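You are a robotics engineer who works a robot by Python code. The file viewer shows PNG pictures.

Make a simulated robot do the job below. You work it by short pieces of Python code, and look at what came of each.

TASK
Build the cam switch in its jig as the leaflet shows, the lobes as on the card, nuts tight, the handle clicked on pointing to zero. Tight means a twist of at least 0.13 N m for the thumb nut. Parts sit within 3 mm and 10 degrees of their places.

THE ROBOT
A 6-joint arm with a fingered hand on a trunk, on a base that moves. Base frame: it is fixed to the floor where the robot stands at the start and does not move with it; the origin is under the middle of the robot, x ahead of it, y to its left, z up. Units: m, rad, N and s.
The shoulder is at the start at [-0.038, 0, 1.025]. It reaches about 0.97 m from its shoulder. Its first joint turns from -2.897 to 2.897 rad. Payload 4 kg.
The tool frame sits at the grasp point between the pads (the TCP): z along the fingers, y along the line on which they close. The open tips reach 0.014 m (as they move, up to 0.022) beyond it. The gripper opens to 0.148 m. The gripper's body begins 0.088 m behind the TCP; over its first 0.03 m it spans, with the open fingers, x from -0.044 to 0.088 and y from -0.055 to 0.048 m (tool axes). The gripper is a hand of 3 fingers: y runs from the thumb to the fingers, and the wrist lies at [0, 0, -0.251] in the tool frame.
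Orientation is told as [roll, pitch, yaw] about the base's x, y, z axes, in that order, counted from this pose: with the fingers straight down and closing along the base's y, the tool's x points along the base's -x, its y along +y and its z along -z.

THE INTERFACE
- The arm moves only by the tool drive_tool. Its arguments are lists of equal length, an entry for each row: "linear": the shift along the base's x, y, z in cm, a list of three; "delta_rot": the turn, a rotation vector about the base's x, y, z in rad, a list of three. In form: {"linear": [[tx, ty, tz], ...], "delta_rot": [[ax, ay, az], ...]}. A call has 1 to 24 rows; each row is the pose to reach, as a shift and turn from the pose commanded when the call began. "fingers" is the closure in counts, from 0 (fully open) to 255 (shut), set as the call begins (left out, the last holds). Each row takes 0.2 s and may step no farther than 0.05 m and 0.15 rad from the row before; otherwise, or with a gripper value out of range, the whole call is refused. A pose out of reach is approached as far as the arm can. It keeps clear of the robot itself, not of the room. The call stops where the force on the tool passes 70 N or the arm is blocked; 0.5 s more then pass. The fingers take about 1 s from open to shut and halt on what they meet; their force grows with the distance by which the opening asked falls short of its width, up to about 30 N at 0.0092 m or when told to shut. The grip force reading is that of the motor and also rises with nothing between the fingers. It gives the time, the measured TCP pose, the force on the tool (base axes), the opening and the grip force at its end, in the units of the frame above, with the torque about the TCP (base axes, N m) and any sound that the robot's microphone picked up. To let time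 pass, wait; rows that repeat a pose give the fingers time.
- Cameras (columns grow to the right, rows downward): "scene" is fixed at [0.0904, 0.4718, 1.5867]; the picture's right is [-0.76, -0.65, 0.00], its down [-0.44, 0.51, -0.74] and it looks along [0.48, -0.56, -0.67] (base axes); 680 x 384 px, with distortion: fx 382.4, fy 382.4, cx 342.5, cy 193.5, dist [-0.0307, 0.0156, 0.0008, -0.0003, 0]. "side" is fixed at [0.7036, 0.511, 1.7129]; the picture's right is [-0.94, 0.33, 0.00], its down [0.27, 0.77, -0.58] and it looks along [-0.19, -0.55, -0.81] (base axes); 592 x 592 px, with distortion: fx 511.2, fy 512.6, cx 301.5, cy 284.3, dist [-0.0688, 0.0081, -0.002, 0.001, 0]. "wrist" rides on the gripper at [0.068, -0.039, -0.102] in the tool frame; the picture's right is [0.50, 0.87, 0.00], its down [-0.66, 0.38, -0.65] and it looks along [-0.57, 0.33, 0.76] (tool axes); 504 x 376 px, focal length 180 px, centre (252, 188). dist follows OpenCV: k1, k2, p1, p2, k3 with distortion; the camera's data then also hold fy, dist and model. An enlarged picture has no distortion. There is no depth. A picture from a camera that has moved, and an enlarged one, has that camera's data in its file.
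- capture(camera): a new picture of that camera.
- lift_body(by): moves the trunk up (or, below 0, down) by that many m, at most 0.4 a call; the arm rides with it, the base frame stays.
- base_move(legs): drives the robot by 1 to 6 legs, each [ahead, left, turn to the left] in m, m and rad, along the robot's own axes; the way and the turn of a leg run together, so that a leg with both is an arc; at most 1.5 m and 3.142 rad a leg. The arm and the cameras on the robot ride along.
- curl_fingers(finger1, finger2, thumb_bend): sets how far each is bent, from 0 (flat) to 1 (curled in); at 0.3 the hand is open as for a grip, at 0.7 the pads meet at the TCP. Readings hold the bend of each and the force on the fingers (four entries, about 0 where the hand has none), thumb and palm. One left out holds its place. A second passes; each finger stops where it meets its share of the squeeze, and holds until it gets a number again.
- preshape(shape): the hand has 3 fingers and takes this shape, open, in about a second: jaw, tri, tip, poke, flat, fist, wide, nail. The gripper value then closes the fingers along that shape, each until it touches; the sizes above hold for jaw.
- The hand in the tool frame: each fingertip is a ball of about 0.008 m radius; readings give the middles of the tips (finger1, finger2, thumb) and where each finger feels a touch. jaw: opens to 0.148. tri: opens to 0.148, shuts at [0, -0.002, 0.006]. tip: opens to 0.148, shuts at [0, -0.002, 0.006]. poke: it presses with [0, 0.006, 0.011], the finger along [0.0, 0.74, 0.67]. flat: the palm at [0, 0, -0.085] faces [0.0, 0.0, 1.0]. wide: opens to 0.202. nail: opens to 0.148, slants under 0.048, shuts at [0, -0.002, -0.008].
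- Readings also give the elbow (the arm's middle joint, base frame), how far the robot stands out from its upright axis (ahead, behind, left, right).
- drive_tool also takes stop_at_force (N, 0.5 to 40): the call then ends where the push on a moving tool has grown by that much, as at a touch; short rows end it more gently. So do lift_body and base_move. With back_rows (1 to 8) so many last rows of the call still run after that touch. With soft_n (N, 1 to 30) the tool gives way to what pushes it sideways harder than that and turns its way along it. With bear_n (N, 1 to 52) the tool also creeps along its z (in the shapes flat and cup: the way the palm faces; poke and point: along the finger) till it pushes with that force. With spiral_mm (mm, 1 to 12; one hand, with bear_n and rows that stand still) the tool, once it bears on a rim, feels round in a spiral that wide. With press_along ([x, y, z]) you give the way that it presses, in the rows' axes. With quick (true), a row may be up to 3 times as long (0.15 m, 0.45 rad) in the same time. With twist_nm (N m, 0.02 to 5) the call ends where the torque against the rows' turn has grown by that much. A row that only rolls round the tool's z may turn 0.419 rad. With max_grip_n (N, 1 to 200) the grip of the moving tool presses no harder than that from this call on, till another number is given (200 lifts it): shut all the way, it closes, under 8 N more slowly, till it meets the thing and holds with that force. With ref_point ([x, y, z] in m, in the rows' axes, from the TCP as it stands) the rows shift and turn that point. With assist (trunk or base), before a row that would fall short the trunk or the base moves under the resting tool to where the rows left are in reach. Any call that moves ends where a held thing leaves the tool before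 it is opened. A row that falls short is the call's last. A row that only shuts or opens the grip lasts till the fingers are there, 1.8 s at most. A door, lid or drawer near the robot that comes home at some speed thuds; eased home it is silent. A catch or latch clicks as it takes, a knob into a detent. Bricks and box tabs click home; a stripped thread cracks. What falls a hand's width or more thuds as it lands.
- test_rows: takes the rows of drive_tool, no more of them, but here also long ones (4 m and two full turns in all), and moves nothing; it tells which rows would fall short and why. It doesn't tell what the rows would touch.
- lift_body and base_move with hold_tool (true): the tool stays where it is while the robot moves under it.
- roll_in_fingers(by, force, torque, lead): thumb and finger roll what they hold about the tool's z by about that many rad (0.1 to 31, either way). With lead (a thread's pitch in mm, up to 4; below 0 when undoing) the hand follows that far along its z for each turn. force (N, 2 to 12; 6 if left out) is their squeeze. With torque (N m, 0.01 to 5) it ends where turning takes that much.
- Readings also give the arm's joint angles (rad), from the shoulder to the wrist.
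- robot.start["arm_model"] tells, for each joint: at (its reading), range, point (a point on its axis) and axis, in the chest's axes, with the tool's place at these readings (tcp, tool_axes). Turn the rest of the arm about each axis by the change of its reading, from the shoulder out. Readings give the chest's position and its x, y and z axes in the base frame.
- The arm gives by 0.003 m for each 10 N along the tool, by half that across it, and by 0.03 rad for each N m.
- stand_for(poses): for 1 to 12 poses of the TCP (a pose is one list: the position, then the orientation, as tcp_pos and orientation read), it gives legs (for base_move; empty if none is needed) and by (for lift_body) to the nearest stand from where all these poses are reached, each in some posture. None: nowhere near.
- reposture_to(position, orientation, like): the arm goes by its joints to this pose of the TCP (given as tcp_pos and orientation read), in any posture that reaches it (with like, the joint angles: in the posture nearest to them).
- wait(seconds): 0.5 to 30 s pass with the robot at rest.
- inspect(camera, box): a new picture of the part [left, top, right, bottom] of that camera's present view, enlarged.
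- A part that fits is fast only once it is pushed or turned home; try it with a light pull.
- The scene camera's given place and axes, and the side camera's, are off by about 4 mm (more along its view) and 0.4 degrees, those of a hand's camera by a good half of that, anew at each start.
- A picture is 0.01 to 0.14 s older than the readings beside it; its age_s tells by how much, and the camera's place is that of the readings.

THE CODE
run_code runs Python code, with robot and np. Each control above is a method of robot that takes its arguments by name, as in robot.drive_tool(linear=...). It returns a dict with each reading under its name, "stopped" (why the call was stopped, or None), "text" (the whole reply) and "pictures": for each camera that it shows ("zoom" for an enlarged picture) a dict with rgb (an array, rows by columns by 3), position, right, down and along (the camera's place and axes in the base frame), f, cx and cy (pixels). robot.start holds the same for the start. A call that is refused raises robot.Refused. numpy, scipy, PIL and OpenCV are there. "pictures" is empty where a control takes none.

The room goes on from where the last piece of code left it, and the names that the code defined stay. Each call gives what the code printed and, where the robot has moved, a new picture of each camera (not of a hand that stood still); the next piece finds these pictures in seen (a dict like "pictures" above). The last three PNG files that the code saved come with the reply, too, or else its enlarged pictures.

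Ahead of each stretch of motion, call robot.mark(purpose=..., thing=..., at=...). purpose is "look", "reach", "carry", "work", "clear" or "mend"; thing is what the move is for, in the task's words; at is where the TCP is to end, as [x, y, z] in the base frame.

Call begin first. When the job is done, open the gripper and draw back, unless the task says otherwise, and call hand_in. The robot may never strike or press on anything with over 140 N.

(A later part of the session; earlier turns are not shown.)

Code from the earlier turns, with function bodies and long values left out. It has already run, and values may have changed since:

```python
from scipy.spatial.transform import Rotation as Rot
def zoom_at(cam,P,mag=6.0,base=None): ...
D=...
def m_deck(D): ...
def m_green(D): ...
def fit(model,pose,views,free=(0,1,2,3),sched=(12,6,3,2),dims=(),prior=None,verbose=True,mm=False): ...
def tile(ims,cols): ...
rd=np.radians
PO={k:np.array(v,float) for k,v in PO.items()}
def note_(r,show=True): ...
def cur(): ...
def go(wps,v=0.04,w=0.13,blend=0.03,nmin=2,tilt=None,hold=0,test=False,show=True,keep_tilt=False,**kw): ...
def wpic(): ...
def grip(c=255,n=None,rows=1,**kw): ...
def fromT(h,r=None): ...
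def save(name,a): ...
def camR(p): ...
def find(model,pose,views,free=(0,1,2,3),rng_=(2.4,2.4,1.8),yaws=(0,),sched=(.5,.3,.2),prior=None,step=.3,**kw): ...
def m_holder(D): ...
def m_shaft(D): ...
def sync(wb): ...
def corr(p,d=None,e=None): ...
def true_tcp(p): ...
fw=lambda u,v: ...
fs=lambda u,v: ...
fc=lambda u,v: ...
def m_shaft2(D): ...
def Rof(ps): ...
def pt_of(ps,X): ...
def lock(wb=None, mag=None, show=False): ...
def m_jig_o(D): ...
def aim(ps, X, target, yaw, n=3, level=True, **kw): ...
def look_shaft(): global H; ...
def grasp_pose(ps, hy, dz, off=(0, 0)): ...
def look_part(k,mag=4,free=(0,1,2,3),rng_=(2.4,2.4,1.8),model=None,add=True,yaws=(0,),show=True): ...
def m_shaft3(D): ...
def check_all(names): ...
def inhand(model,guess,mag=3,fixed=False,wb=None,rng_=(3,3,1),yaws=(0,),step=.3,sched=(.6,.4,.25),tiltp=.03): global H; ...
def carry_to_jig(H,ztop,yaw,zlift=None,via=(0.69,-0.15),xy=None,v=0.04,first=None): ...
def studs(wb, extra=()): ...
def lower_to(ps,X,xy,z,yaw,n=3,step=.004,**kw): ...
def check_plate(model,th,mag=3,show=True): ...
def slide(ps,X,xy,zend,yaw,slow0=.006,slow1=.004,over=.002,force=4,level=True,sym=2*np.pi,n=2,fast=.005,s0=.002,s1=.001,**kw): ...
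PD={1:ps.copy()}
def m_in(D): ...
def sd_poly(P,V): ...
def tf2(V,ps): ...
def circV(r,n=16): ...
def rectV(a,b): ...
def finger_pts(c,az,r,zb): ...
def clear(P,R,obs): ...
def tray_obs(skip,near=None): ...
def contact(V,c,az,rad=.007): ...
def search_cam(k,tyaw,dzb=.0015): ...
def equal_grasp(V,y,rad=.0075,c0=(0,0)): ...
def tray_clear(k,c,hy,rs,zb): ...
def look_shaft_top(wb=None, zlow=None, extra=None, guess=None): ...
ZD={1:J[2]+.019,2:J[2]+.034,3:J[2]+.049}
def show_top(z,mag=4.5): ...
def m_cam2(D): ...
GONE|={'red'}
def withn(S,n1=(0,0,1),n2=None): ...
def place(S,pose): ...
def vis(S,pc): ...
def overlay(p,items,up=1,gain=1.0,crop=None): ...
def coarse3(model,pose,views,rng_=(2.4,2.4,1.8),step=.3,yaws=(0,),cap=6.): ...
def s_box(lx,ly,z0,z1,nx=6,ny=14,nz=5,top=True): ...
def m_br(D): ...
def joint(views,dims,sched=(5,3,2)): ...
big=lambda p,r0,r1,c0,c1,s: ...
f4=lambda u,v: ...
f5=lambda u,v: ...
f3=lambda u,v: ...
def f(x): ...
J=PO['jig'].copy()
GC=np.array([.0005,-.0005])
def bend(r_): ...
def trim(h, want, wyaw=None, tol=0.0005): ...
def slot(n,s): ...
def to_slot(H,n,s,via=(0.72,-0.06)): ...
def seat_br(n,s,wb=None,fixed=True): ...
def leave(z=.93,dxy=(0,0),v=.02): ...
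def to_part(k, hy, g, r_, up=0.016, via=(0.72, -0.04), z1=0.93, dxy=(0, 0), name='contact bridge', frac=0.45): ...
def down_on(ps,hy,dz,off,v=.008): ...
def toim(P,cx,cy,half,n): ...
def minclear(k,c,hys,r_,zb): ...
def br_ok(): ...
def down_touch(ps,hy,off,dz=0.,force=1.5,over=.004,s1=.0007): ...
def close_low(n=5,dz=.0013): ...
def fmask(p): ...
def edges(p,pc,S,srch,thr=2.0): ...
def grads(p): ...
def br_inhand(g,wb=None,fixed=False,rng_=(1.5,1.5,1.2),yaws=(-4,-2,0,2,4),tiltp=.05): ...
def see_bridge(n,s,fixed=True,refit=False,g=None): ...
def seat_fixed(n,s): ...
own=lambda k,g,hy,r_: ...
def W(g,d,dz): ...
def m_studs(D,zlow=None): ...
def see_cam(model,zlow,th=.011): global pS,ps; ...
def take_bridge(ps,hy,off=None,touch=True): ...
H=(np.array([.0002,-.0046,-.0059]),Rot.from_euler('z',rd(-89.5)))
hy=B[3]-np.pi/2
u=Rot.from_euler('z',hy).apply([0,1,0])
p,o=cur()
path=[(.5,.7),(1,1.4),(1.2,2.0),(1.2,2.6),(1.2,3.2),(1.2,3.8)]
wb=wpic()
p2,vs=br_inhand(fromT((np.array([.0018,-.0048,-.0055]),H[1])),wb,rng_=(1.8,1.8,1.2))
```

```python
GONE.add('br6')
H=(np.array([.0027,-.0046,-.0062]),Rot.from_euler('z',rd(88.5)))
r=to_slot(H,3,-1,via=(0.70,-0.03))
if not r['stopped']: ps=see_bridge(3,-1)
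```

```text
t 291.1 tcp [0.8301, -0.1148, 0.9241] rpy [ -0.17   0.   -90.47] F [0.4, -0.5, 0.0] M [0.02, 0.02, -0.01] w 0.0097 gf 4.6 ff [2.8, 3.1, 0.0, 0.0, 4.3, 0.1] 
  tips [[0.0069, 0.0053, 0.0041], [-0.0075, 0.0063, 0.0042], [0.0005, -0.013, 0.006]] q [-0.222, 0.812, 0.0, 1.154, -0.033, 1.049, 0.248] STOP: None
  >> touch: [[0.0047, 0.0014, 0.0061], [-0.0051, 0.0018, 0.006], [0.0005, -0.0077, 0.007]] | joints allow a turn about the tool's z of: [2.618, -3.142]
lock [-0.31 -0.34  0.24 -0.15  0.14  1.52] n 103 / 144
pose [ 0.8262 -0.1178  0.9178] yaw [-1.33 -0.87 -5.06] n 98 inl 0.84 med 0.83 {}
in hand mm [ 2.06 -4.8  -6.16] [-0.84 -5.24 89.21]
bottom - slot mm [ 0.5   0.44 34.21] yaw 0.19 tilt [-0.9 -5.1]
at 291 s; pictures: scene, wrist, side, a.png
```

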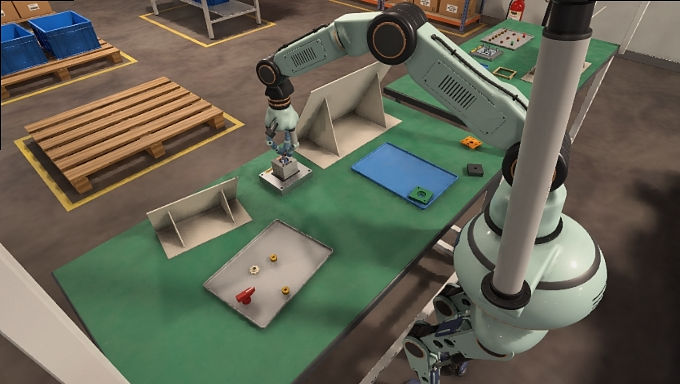

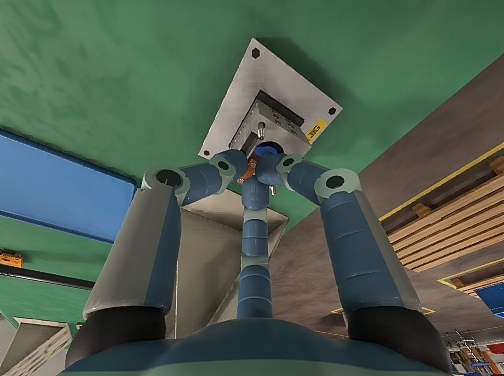

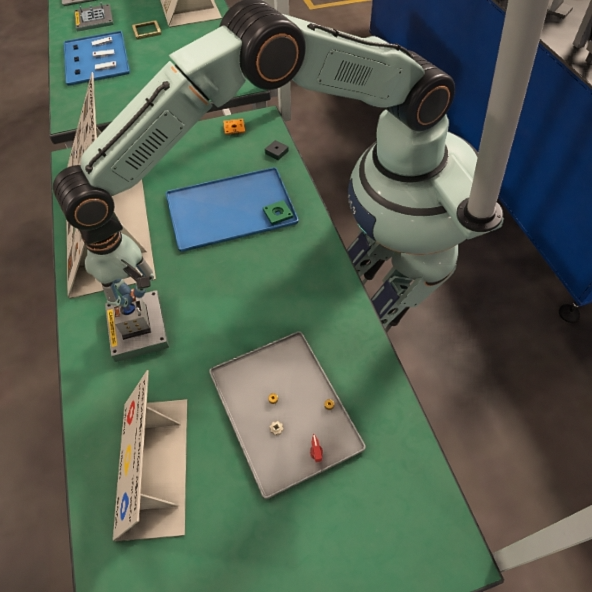

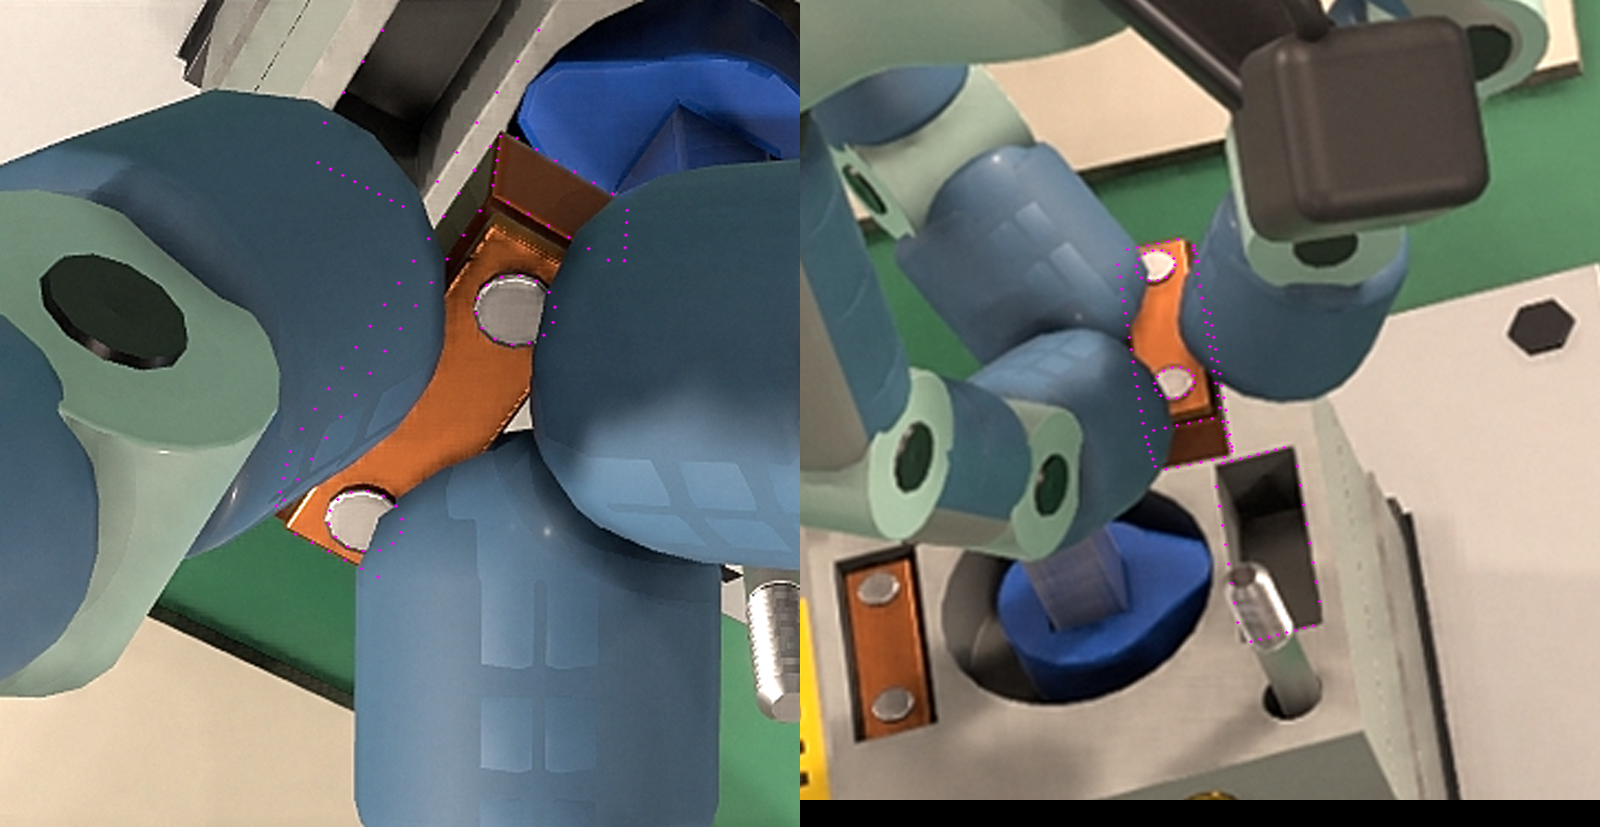

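```python
T=slot(3,-1);q=ps.copy();q[4]*=.5;q[5]*=.7
slide(q,[0,0,-.0088],T[:2]+[-.0015,-.0008],T[2]+.003,T[3],sym=np.pi,force=3,slow0=.012,s0=.004,slow1=.003,over=0,fast=.005,s1=.003,n=2)
ps=see_bridge(3,-1,refit=True)
```

```text
shift mm [-1.78 -1.29  0.  ] turn [ 0.44  3.54 -0.19] down 31.2
t 293.4 tcp [0.829, -0.1166, 0.8915] rpy [ -3.5    0.57 -90.24] F [-0.4, -0.3, -0.3] M [-0.02, -0.02, 0.01] w 0.0097 gf 5.3 ff [0.1, 3.2, 0.1, 0.1, 4.3, 0.0] 
  tips [[0.0069, 0.0053, 0.0041], [-0.0075, 0.0063, 0.0042], [0.0005, -0.013, 0.006]] q [-0.209, 0.895, 0.0, 1.084, -0.005, 1.091, 0.22] STOP: None
  >> touch: [-, [-0.0051, 0.0019, 0.0052], [-0.0001, -0.0084, 0.0073]] | joints allow a turn about the tool's z of: [2.793, -3.142]
lock [ 0.46 -0.2  -1.56  0.08  0.01 -0.04] n 83 / 144
pose [ 0.8255 -0.1187  0.8862] yaw [-1.42 -0.47 -1.29] n 113 inl 0.82 med 0.46 {}
in hand mm [ 2.12 -4.8  -6.34] [-1.03 -4.81 88.91]
deck moved [0.02 0.32 0.24]
bottom - slot mm [-0.82 -0.72  2.33] yaw 0.07 tilt [-0.5 -1.3]
at 293 s; pictures: scene, wrist, side, a.png
```

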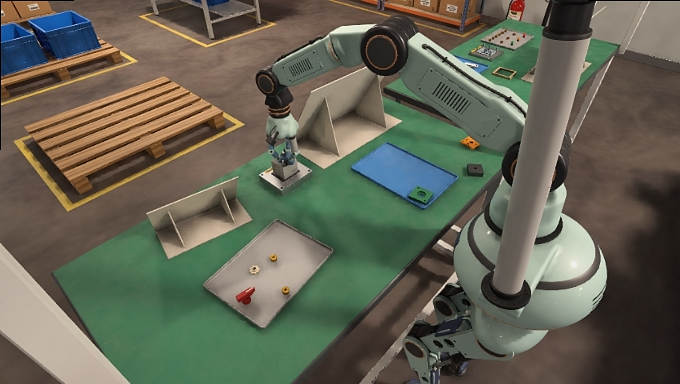

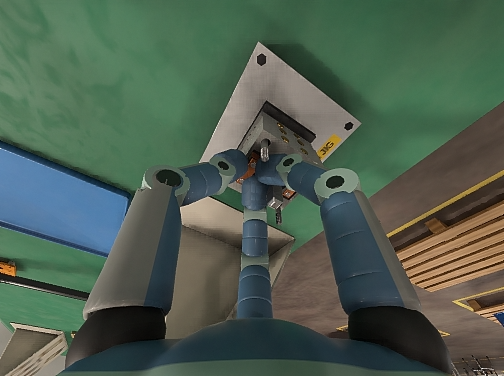

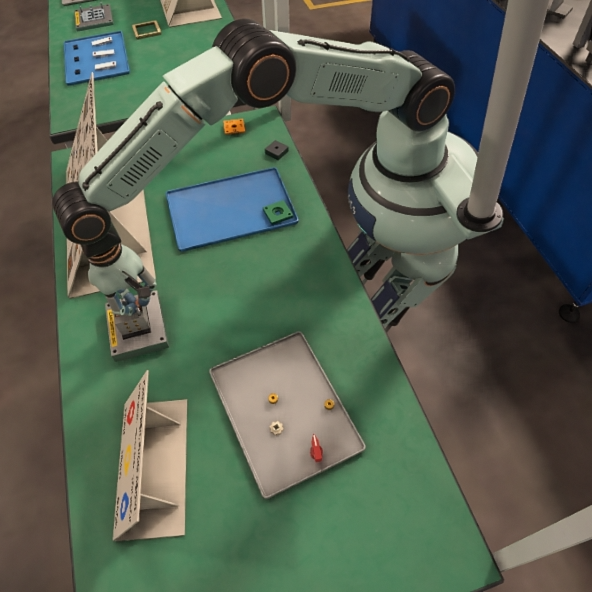

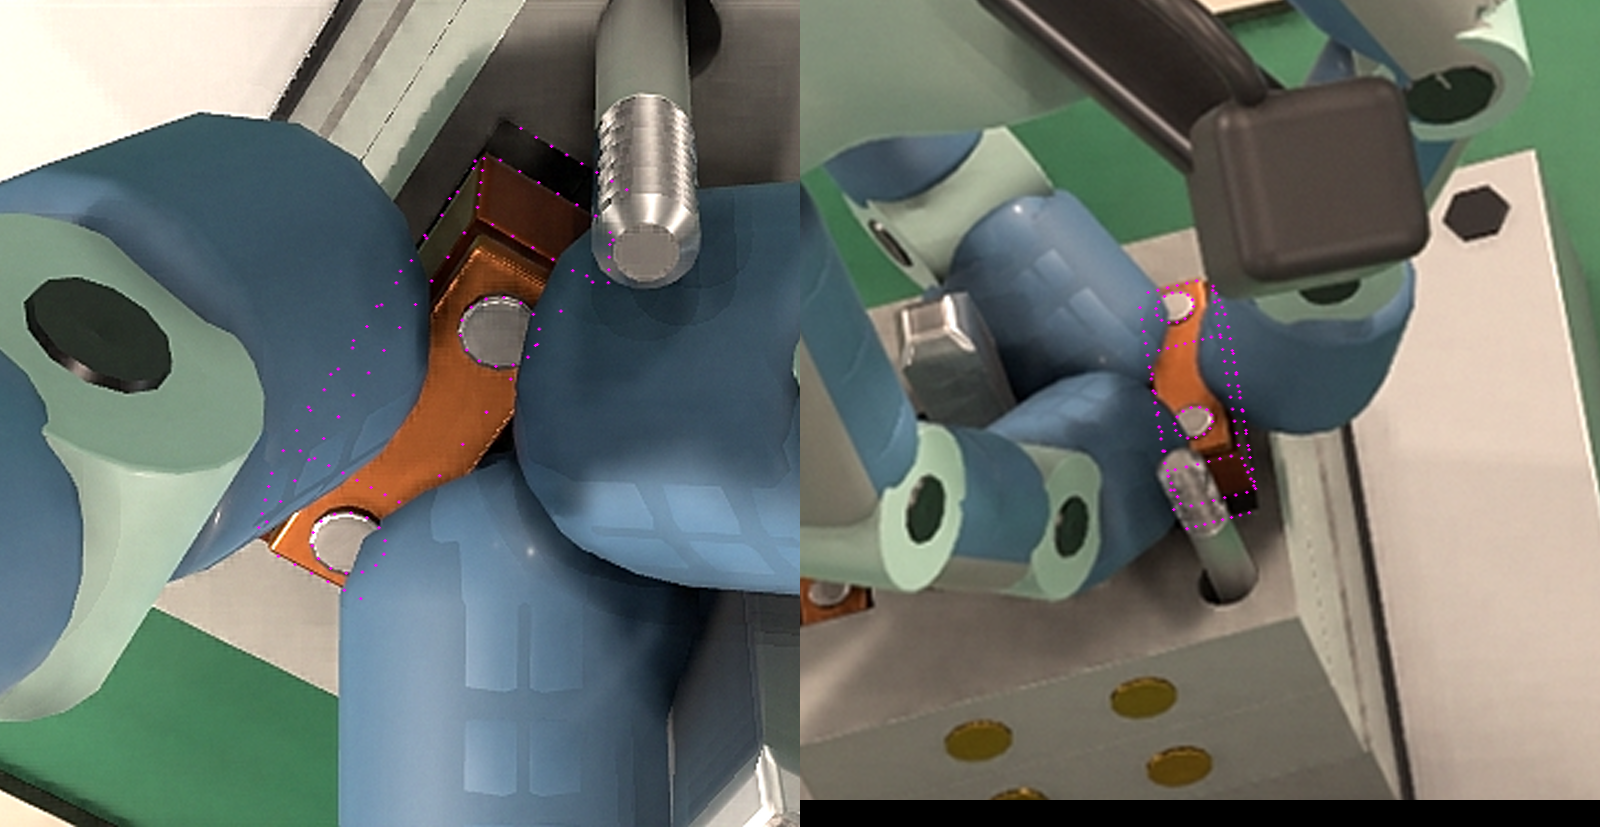

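```python
T=slot(3,-1)
r=slide(ps,[0,0,-.0088],T[:2]-[.00015,.0001],T[2]-.0013,T[3],sym=np.pi,force=2.5,slow0=0,slow1=.006,over=0.0003,s1=.001,n=2,level=False)
ps=see_bridge(3,-1,refit=False)
```

```text
shift mm [0.69 0.6  0.  ] turn [ 0.    0.   -0.07] down 3.6
t 295.3 tcp [0.8277, -0.1153, 0.889] rpy [ -3.32   0.57 -90.36] F [-0.2, -0.1, 2.8] M [0.02, -0.02, 0.01] w 0.0079 gf 0.0 ff [1.2, 1.1, 0.0, 0.0, 0.0, 0.0] 
  tips [[0.009, 0.005, 0.0049], [-0.0086, 0.0051, 0.0048], [0.0001, -0.0118, 0.0065]] q [-0.211, 0.901, 0.0, 1.079, -0.005, 1.087, 0.22] STOP: stopped in row 6: the held thing left the tool; the commanded pose is now the measured one
  >> touch: [[0.0069, 0.0051, 0.0139], [-0.0079, 0.0018, 0.0141], -] | joints allow a turn about the tool's z of: [2.793, -3.142] | stopped in row 6: the held thing left the tool; the commanded pose is now the measured one
lock [ 1.07 -0.7   0.25  5.08  0.02  0.33] n 88 / 144
pose [ 0.8243 -0.1175  0.884 ] yaw [-1.58 -1.9  -1.08] n 75 inl 0.71 med 0.98 {}
in hand mm [ 1.74 -6.36 -5.69] [-2.75 -4.57 88.81]
bottom - slot mm [-2.08  0.16  0.17] yaw -0.1 tilt [-1.9 -1.1]
at 295 s; pictures: scene, wrist, side, a.png
```

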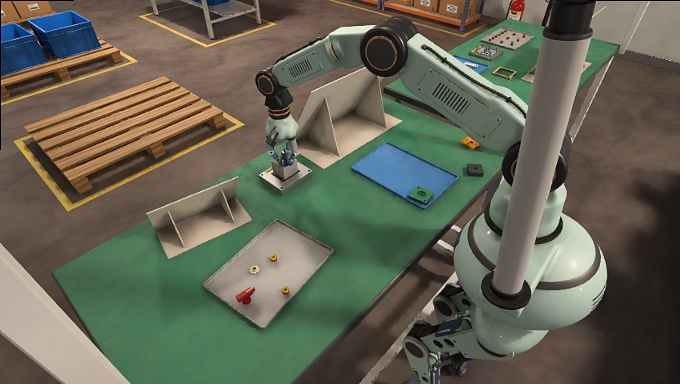

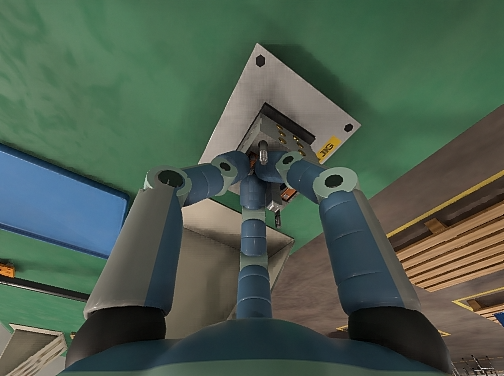

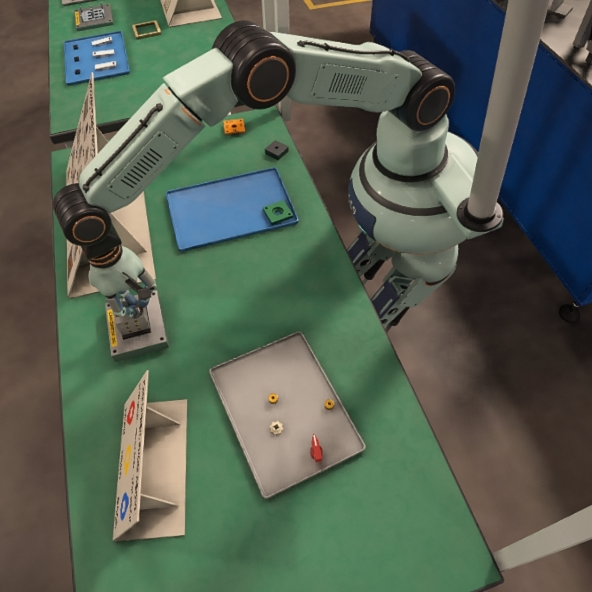

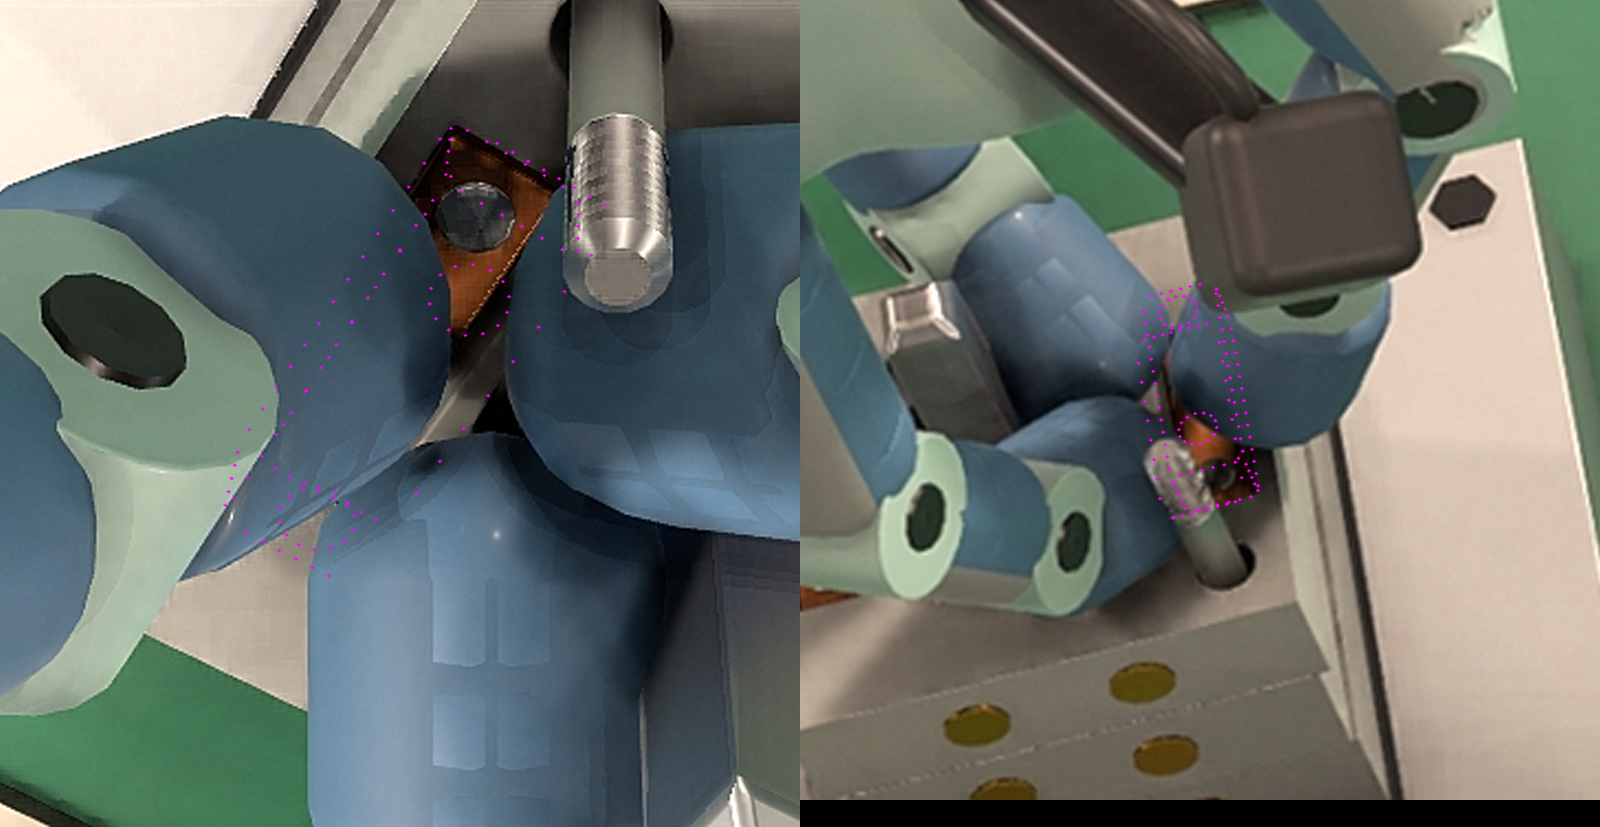

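```python
G=PO['green'];hy=G[3];r_=.0455
f1=Rot.from_euler('z',hy).apply([-r_*.866,r_*.5,0])[:2]
def drag_pose(ps): return np.r_[ps[:2]+[.0035,0]-f1,ps[2]-.0045+.0147,hy]
g=drag_pose(G);print(g,tray_clear('green',g[:2],hy,[r_]*3,g[2]-.006),tray_clear('green',g[:2]+[.022,0],hy,[r_]*3,g[2]-.006))
r=to_part('green',hy,g,r_,up=.016,via=(0.68,-0.12),dxy=(-.0015,-.0005),name='green plate',frac=.4)
if not r['stopped']:
    vs=[zoom_at('side',PD[3][:3]),zoom_at('scene',PD[3][:3])];d_=fit(m_deck,PD[3],vs,free=(0,1,3),sched=(.8,.5,.3),mm=True);print((d_-J)*1e3);PD[3]=d_
    save('b.png',tile(seat_fixed(3,-1),2))
    ps,v=look_part('green',2.2)
```

```text
[ 0.5181071  -0.34462252  0.82423406  0.10789817] [(np.float64(25.3), 'brim'), (np.float64(19.0), 'brim'), (np.float64(71.6), 'brim')] [(np.float64(29.0), 'brim'), (np.float64(18.6), 'brim'), (np.float64(72.1), 'brim')]
t 299.7 tcp [0.5173, -0.3433, 0.8389] rpy [-0.17 -0.17  6.19] F [0.1, 0.0, 0.0] M [-0.03, -0.03, 0.01] w 0.075 gf 0.0 ff [0.0, 0.0, 0.0, 0.0, 0.0, 0.1] 
  tips [[0.0386, 0.0228, 0.0061], [-0.0396, 0.0233, 0.0058], [0.0002, -0.0447, 0.0058]] q [0.269, 0.424, 0.0, 2.417, 0.199, 0.171, -2.138] STOP: None
  >> joints allow a turn about the tool's z of: [5.061, -0.873]
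pose [ 0.8477 -0.1188  0.875 ] yaw [-1.58] n 214 inl 0.7 med 0.87 {}
[ 1.38175599  0.28138636 49.34381073 -0.37764638]
bridge - seat mm [-0.46 -0.73 -1.14]
pose [ 0.4729 -0.3266  0.8126] yaw [6.21] n 108 inl 0.98 med 0.23 {}
green seen - stored mm [-0.12 -0.36 -1.48] tcp(pic) [ 0.5166 -0.3435  0.8379]
at 300 s; pictures: scene, wrist, side, b.png, a.png
```

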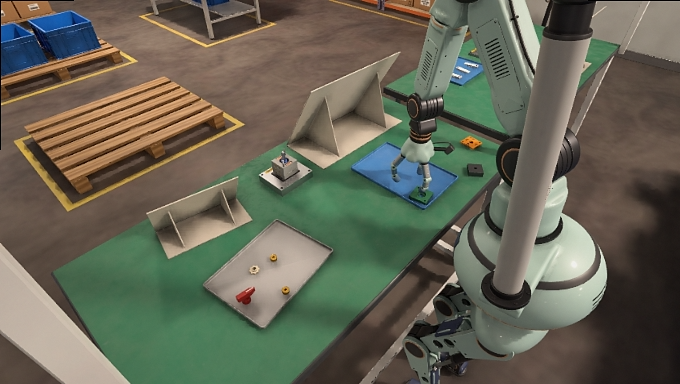

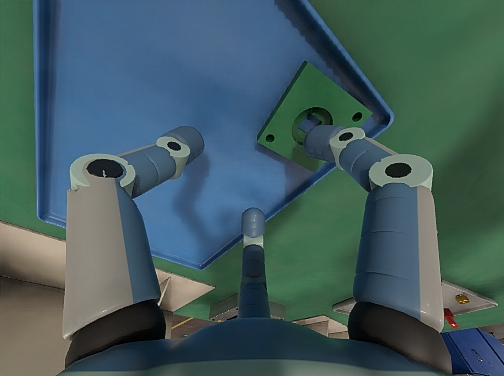

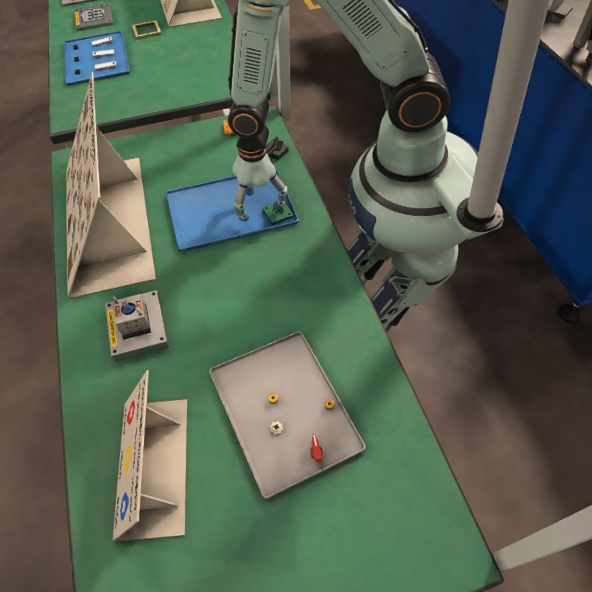

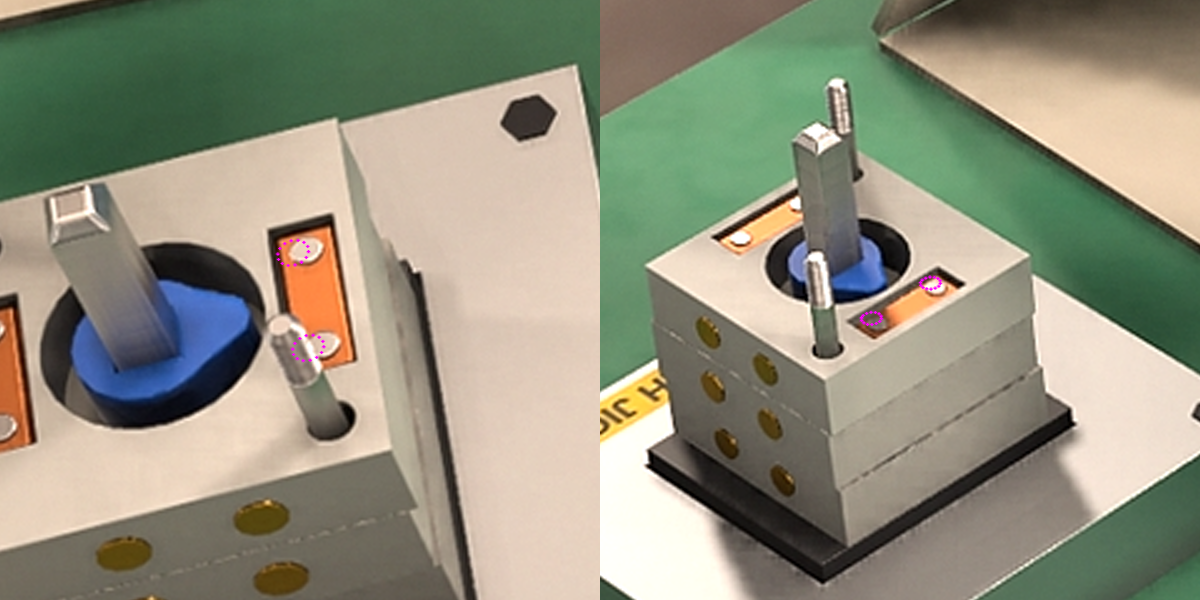

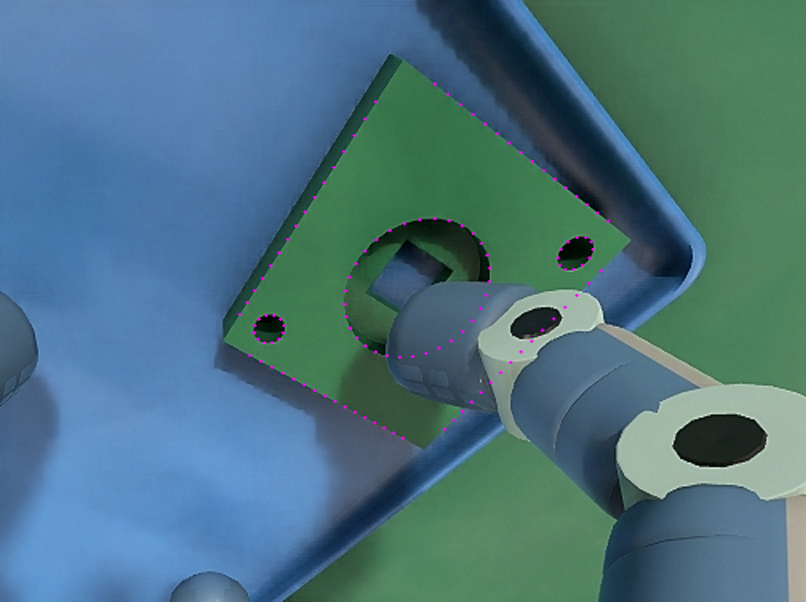

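```python
vs=[zoom_at('side',PD[3][:3]),zoom_at('scene',PD[3][:3])];d_=find(m_deck,np.r_[J[:2],ZD[3]+.0003,J[3]],vs,rng_=(2.1,2.1,.6),yaws=(-2,-1,0,1,2),sched=(.6,.4,.3));print((d_-J)*1e3);PD[3]=d_
save('a.png',tile([overlay(p,[place(m_deck(D),d_)],2,1.3,760) for p in vs],2))
save('b.png',tile(seat_fixed(3,-1),2));_=seat_fixed(3,1)
```

```text
pose [ 0.846  -0.1188  0.8749] yaw [-1.59] n 312 inl 0.97 med 0.23 {}
[-0.25647675  0.35693047 49.25469454 -0.59518686]
bridge - seat mm [-0.25  0.42  0.59]
bridge - seat mm [0.   0.63 0.64]
at 300 s; pictures: a.png, b.png
```

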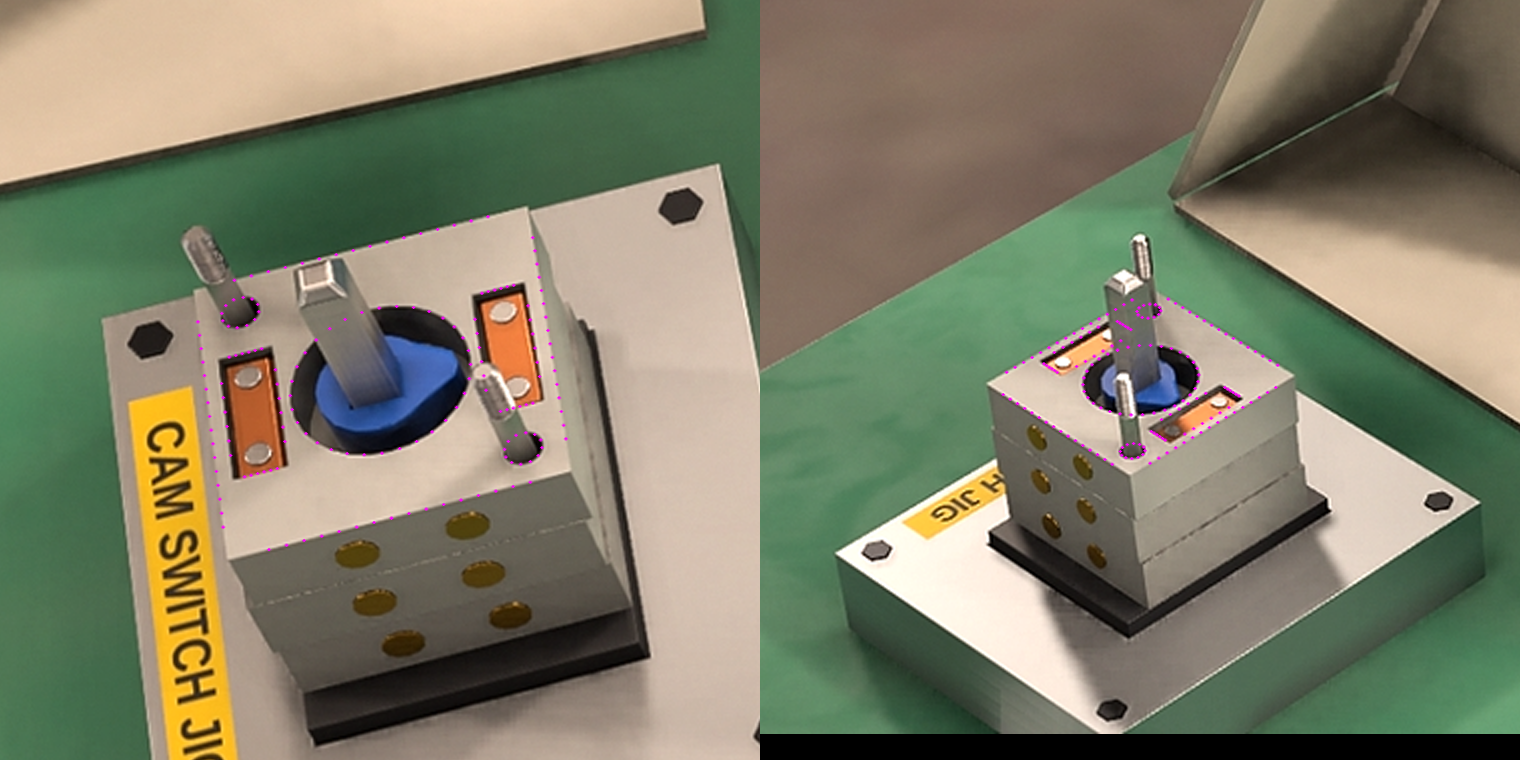

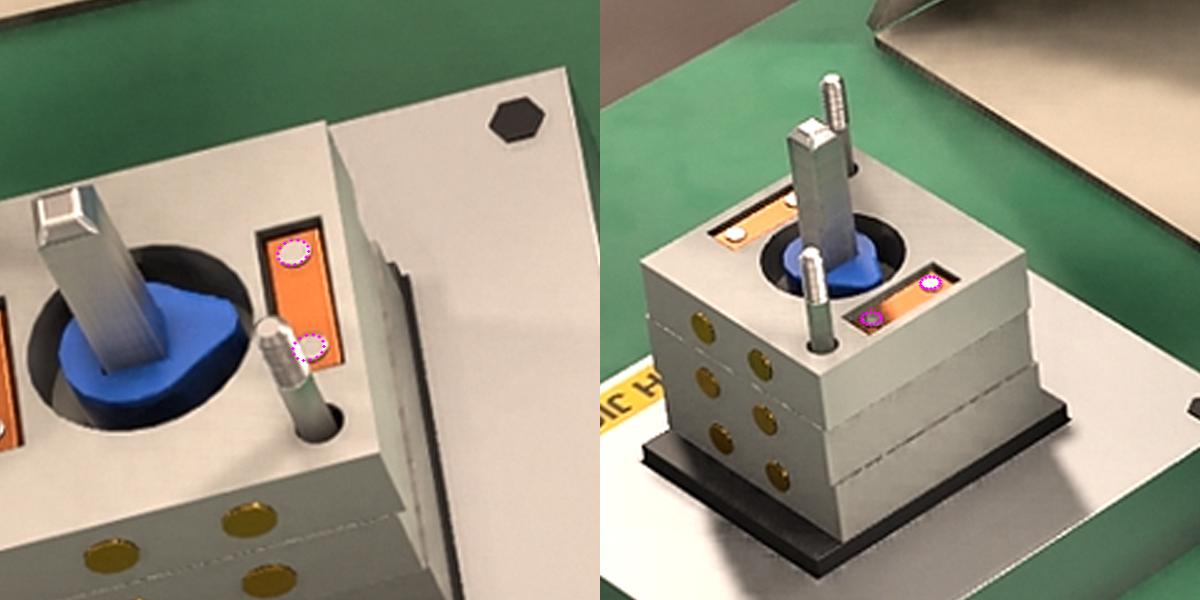

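```python
g=drag_pose(ps);p,o=cur()
robot.mark(purpose='work',thing='draw the green plate off the tray rim',at=[float(g[0]+.022),float(g[1]-.002),float(g[2])])
r=go([[g[0],g[1],g[2]+.007,hy],g,g+[.022,-.002,0,0]],v=.006,blend=[.002,.0015],stop_at_force=5)
wb=wpic();sync(wb);g0=ps+[.0195,-.002,0,0]
p2,vs=inhand(m_green,g0,2.2,wb=wb,rng_=(3.6,3.6,1.2),yaws=np.arange(-8,9,2),step=.4,sched=(1,.6,.4,.25))
save('a.png',overlay(vs[0],[place(m_green(D),p2)],1.6,1.3))
```

```text
t 301.8 tcp [0.5424, -0.3476, 0.8234] rpy [0.23 0.23 6.25] F [-0.2, -0.3, -0.1] M [0.03, 0.0, -0.04] w 0.0752 gf 0.2 ff [0.1, 0.0, 0.0, 0.0, 0.0, 0.1] 
  tips [[0.0403, 0.023, 0.0062], [-0.0396, 0.0233, 0.0058], [0.0002, -0.0447, 0.0058]] q [0.265, 0.494, 0.0, 2.328, 0.19, 0.199, -2.126] STOP: None
  >> joints allow a turn about the tool's z of: [5.061, -0.873]
pose [ 0.4916 -0.3286  0.8136] yaw [ 7.23  0.04 -0.13] n 108 inl 0.97 med 0.29 {}
in hand mm [-46.41  25.17 -10.9 ] [-0.25 -0.33  0.99]
at 302 s; pictures: scene, wrist, side, a.png
```

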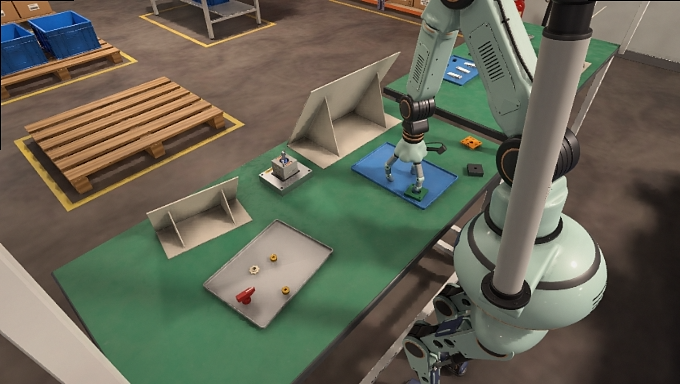

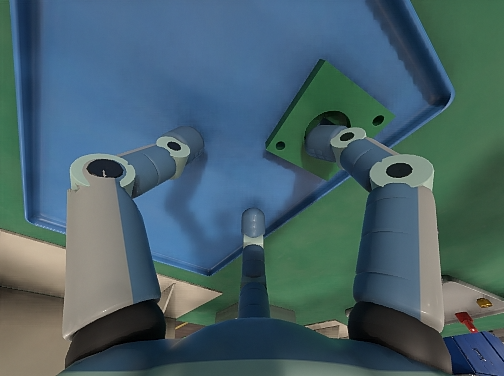

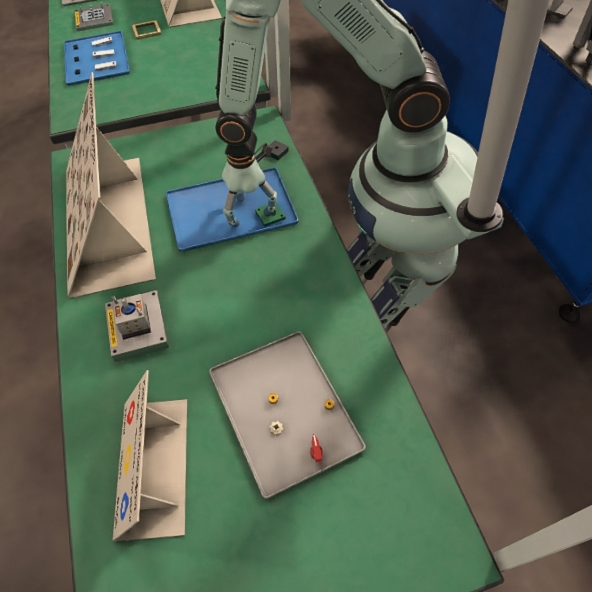

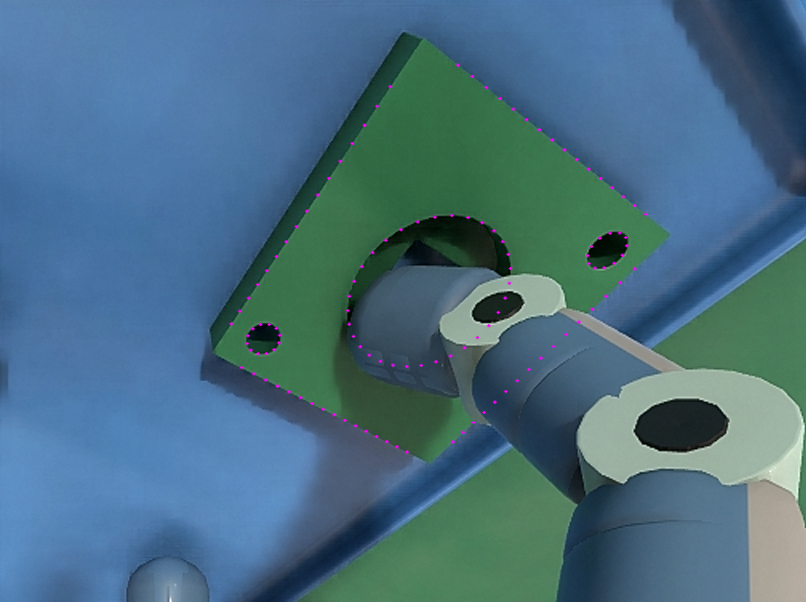

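```python
PO['green'][[0,1,3]]=p2[[0,1,3]]
hy=p2[3];offG=np.array([0,.008])+GC;g=grasp_pose(p2,hy,.001,offG);p,o=cur()
print(g,tray_clear('green',g[:2],hy,[.0464,.046,.045],.813))
w=[[p[0]-.002,p[1],g[2]+.016,o[2]],[g[0],g[1],g[2]+.016,hy],[g[0],g[1],g[2]+.0115,hy]]
go(w+[g],v=.012,blend=[.004,.004,.001],test=True)
robot.mark(purpose='reach',thing='green plate',at=[float(x) for x in g[:3]])
r=go(w,v=.014,blend=[.004,.004])
ps,v=look_part('green',2.2)
```

```text
[ 0.49203101 -0.33610017  0.81862626  0.12621169] [(np.float64(-0.1), 'brim'), (np.float64(8.7), 'brim'), (np.float64(51.7), 'brim')]
9 every row is in reach
fingertips at the last pose, as now bent (base frame): [[0.451, -0.317, 0.812], [0.53, -0.307, 0.812], [0.499, -0.38, 0.812]]
t 303.5 tcp [0.4929, -0.3351, 0.8306] rpy [-0.17 -0.17  7.1 ] F [-0.4, 0.3, 0.0] M [-0.02, -0.01, 0.02] w 0.0751 gf 0.1 ff [0.0, 0.0, 0.0, 0.0, 0.0, 0.0] 
  tips [[0.0389, 0.0233, 0.0061], [-0.0396, 0.0233, 0.0058], [0.0002, -0.0447, 0.0058]] q [0.262, 0.433, 0.0, 2.491, 0.363, 0.091, -2.314] STOP: None
  >> joints allow a turn about the tool's z of: [5.411, -0.873]
pose [ 0.4926 -0.329   0.8137] yaw [7.11] n 123 inl 1.0 med 0.32 {}
green seen - stored mm [ 1.06 -0.36 -0.31] tcp(pic) [ 0.4936 -0.3363  0.83  ]
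at 304 s; pictures: scene, wrist, side, a.png
```

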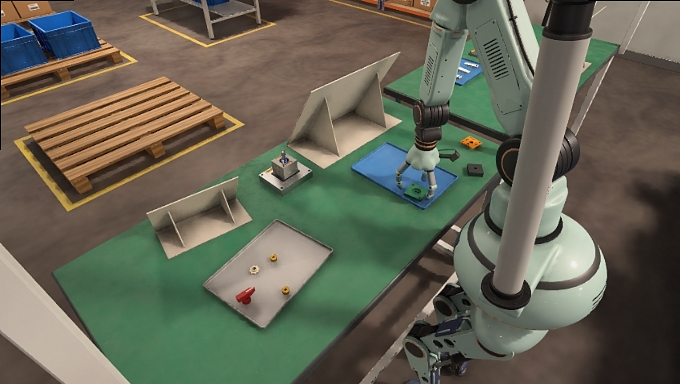

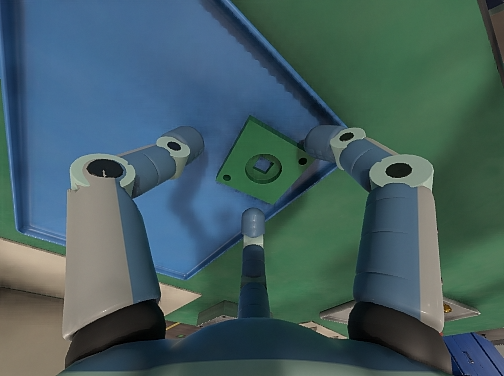

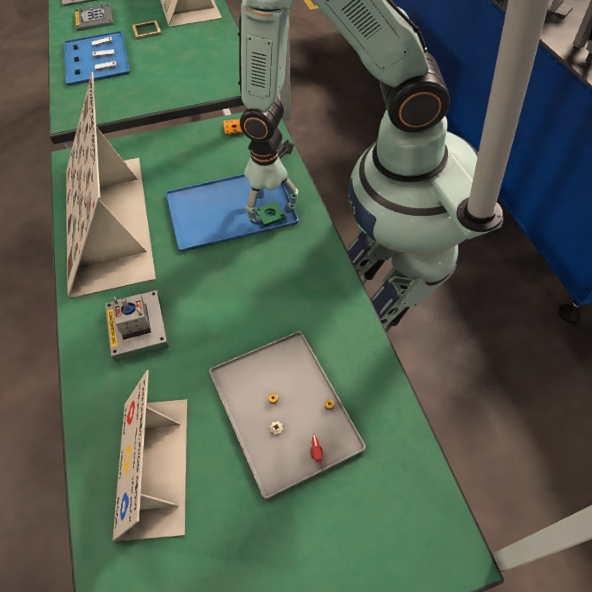

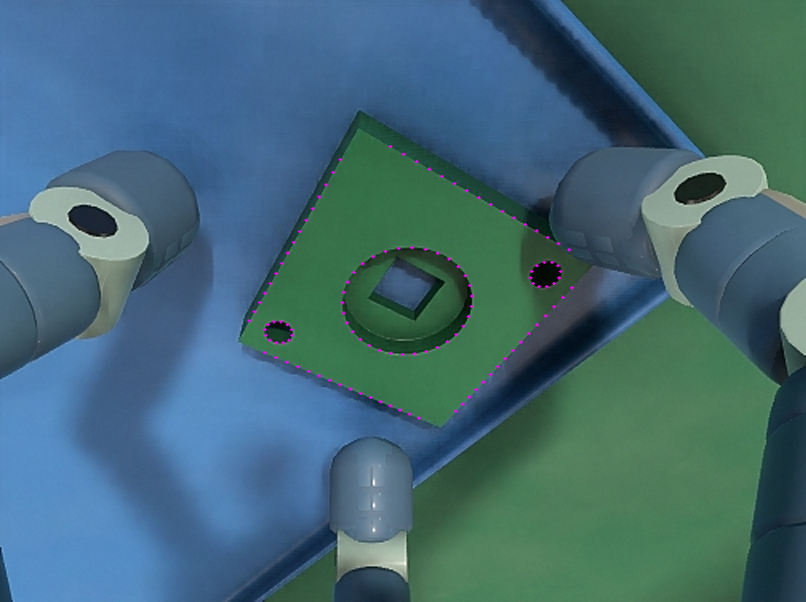

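```python
offG=np.array([-.0014,.009])+GC
down_touch(ps,ps[3],offG,dz=.001,force=2,over=.003)
wb=wpic();sync(wb)
p2,vs=inhand(m_green,fromT((np.array([*offG,-.005]),Rot.identity())),2.2,wb=wb,rng_=(2.1,2.1,2.1),step=.3,sched=(.8,.5,.3))
save('a.png',overlay(vs[0],[place(m_green(D),p2)],1.6,1.3))
```

```text
t 305.1 tcp [0.4936, -0.3358, 0.819] rpy [-0.17 -0.06  7.1 ] F [-0.2, -0.4, -0.1] M [0.03, 0.06, 0.02] w 0.0749 gf 0.1 ff [1.0, 0.0, 0.0, 0.1, 0.0, 0.0] 
  tips [[0.0389, 0.0233, 0.0061], [-0.0396, 0.0233, 0.0058], [0.0002, -0.0447, 0.0058]] q [0.262, 0.469, 0.0, 2.484, 0.52, 0.066, -2.471] STOP: stopped in row 5: the force on the tool changed by as much as was asked; the commanded pose now lies on the row's line, as far along as the tool got
  >> touch: [[0.04, 0.0224, 0.0149], -, -] | joints allow a turn about the tool's z of: [5.585, -0.698] | stopped in row 5: the force on the tool changed by as much as was asked; the commanded pose now lies on the row's line, as far along as the tool got
pose [ 0.4933 -0.3281  0.8138] yaw [ 7.19  0.21 -0.12] n 126 inl 1.0 med 0.27 {}
in hand mm [-0.14  7.71 -5.84] [ 0.32 -0.13  0.05]
at 305 s; pictures: scene, wrist, side, a.png
```

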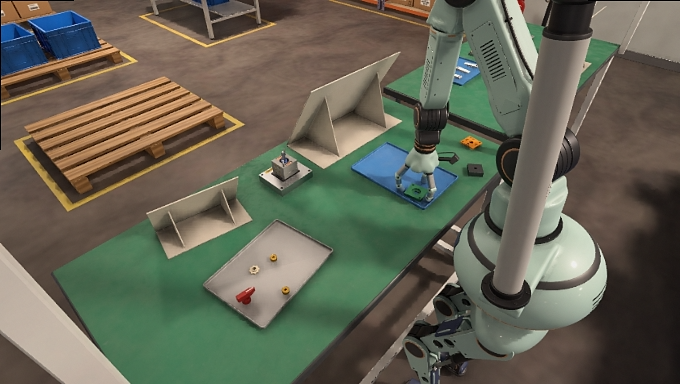

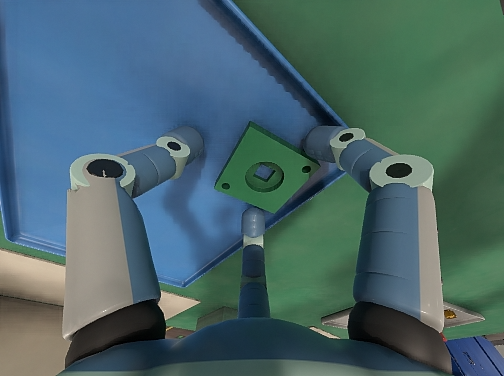

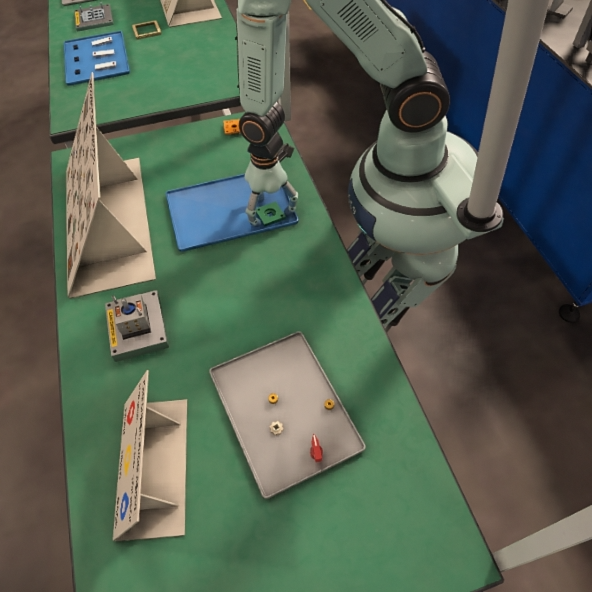

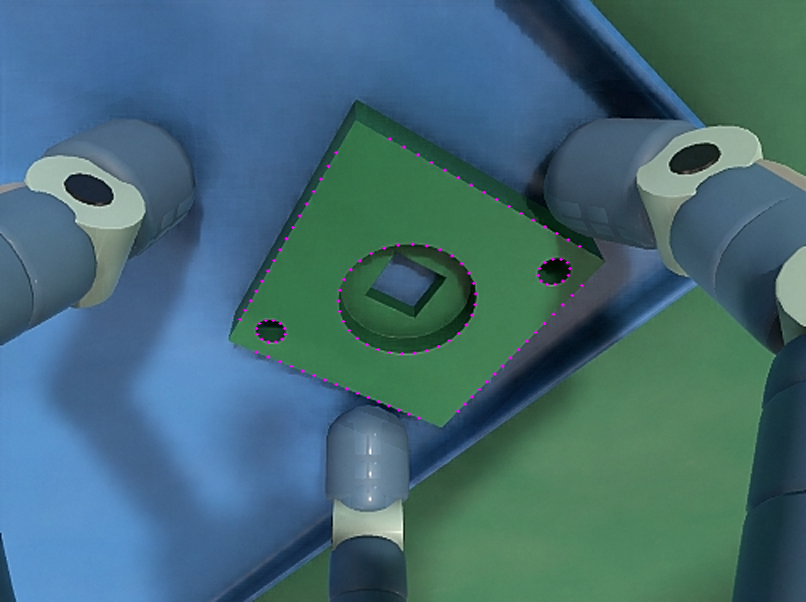

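```python
grip(255,11)
wb=wpic();sync(wb)
p2,vs=inhand(m_green,p2,2.2,wb=wb,rng_=(3,3,1.8),yaws=(-2,0,2),step=.3,sched=(.8,.5,.3))
save('a.png',overlay(vs[0],[place(m_green(D),p2)],1.6,1.3))
```

```text
t 307.4 tcp [0.4946, -0.3369, 0.8187] rpy [-0.06 -0.23  7.28] F [-1.1, -0.3, -1.2] M [-0.03, -0.01, -0.01] w 0.0492 gf 10.6 ff [8.8, 8.8, 0.0, 0.0, 7.2, 0.1] 
  tips [[0.0323, 0.0182, 0.0049], [-0.0338, 0.0178, 0.0045], [0.0005, -0.0227, 0.0045]] q [0.264, 0.469, 0.0, 2.482, 0.522, 0.065, -2.475] STOP: None
  >> mean force: [-0.11, -0.08, 0.96] | touch: [[0.0281, 0.0176, 0.0053], [-0.028, 0.0189, 0.0046], [-0.0005, -0.0175, 0.0052]] | joints allow a turn about the tool's z of: [5.585, -0.698]
pose [ 0.4945 -0.3257  0.8146] yaw [ 7.13 -1.09 -0.29] n 121 inl 0.97 med 0.34 {}
in hand mm [ 1.26  9.57 -4.9 ] [-1.01 -0.02  0.08]
at 307 s; pictures: scene, wrist, side, a.png
```

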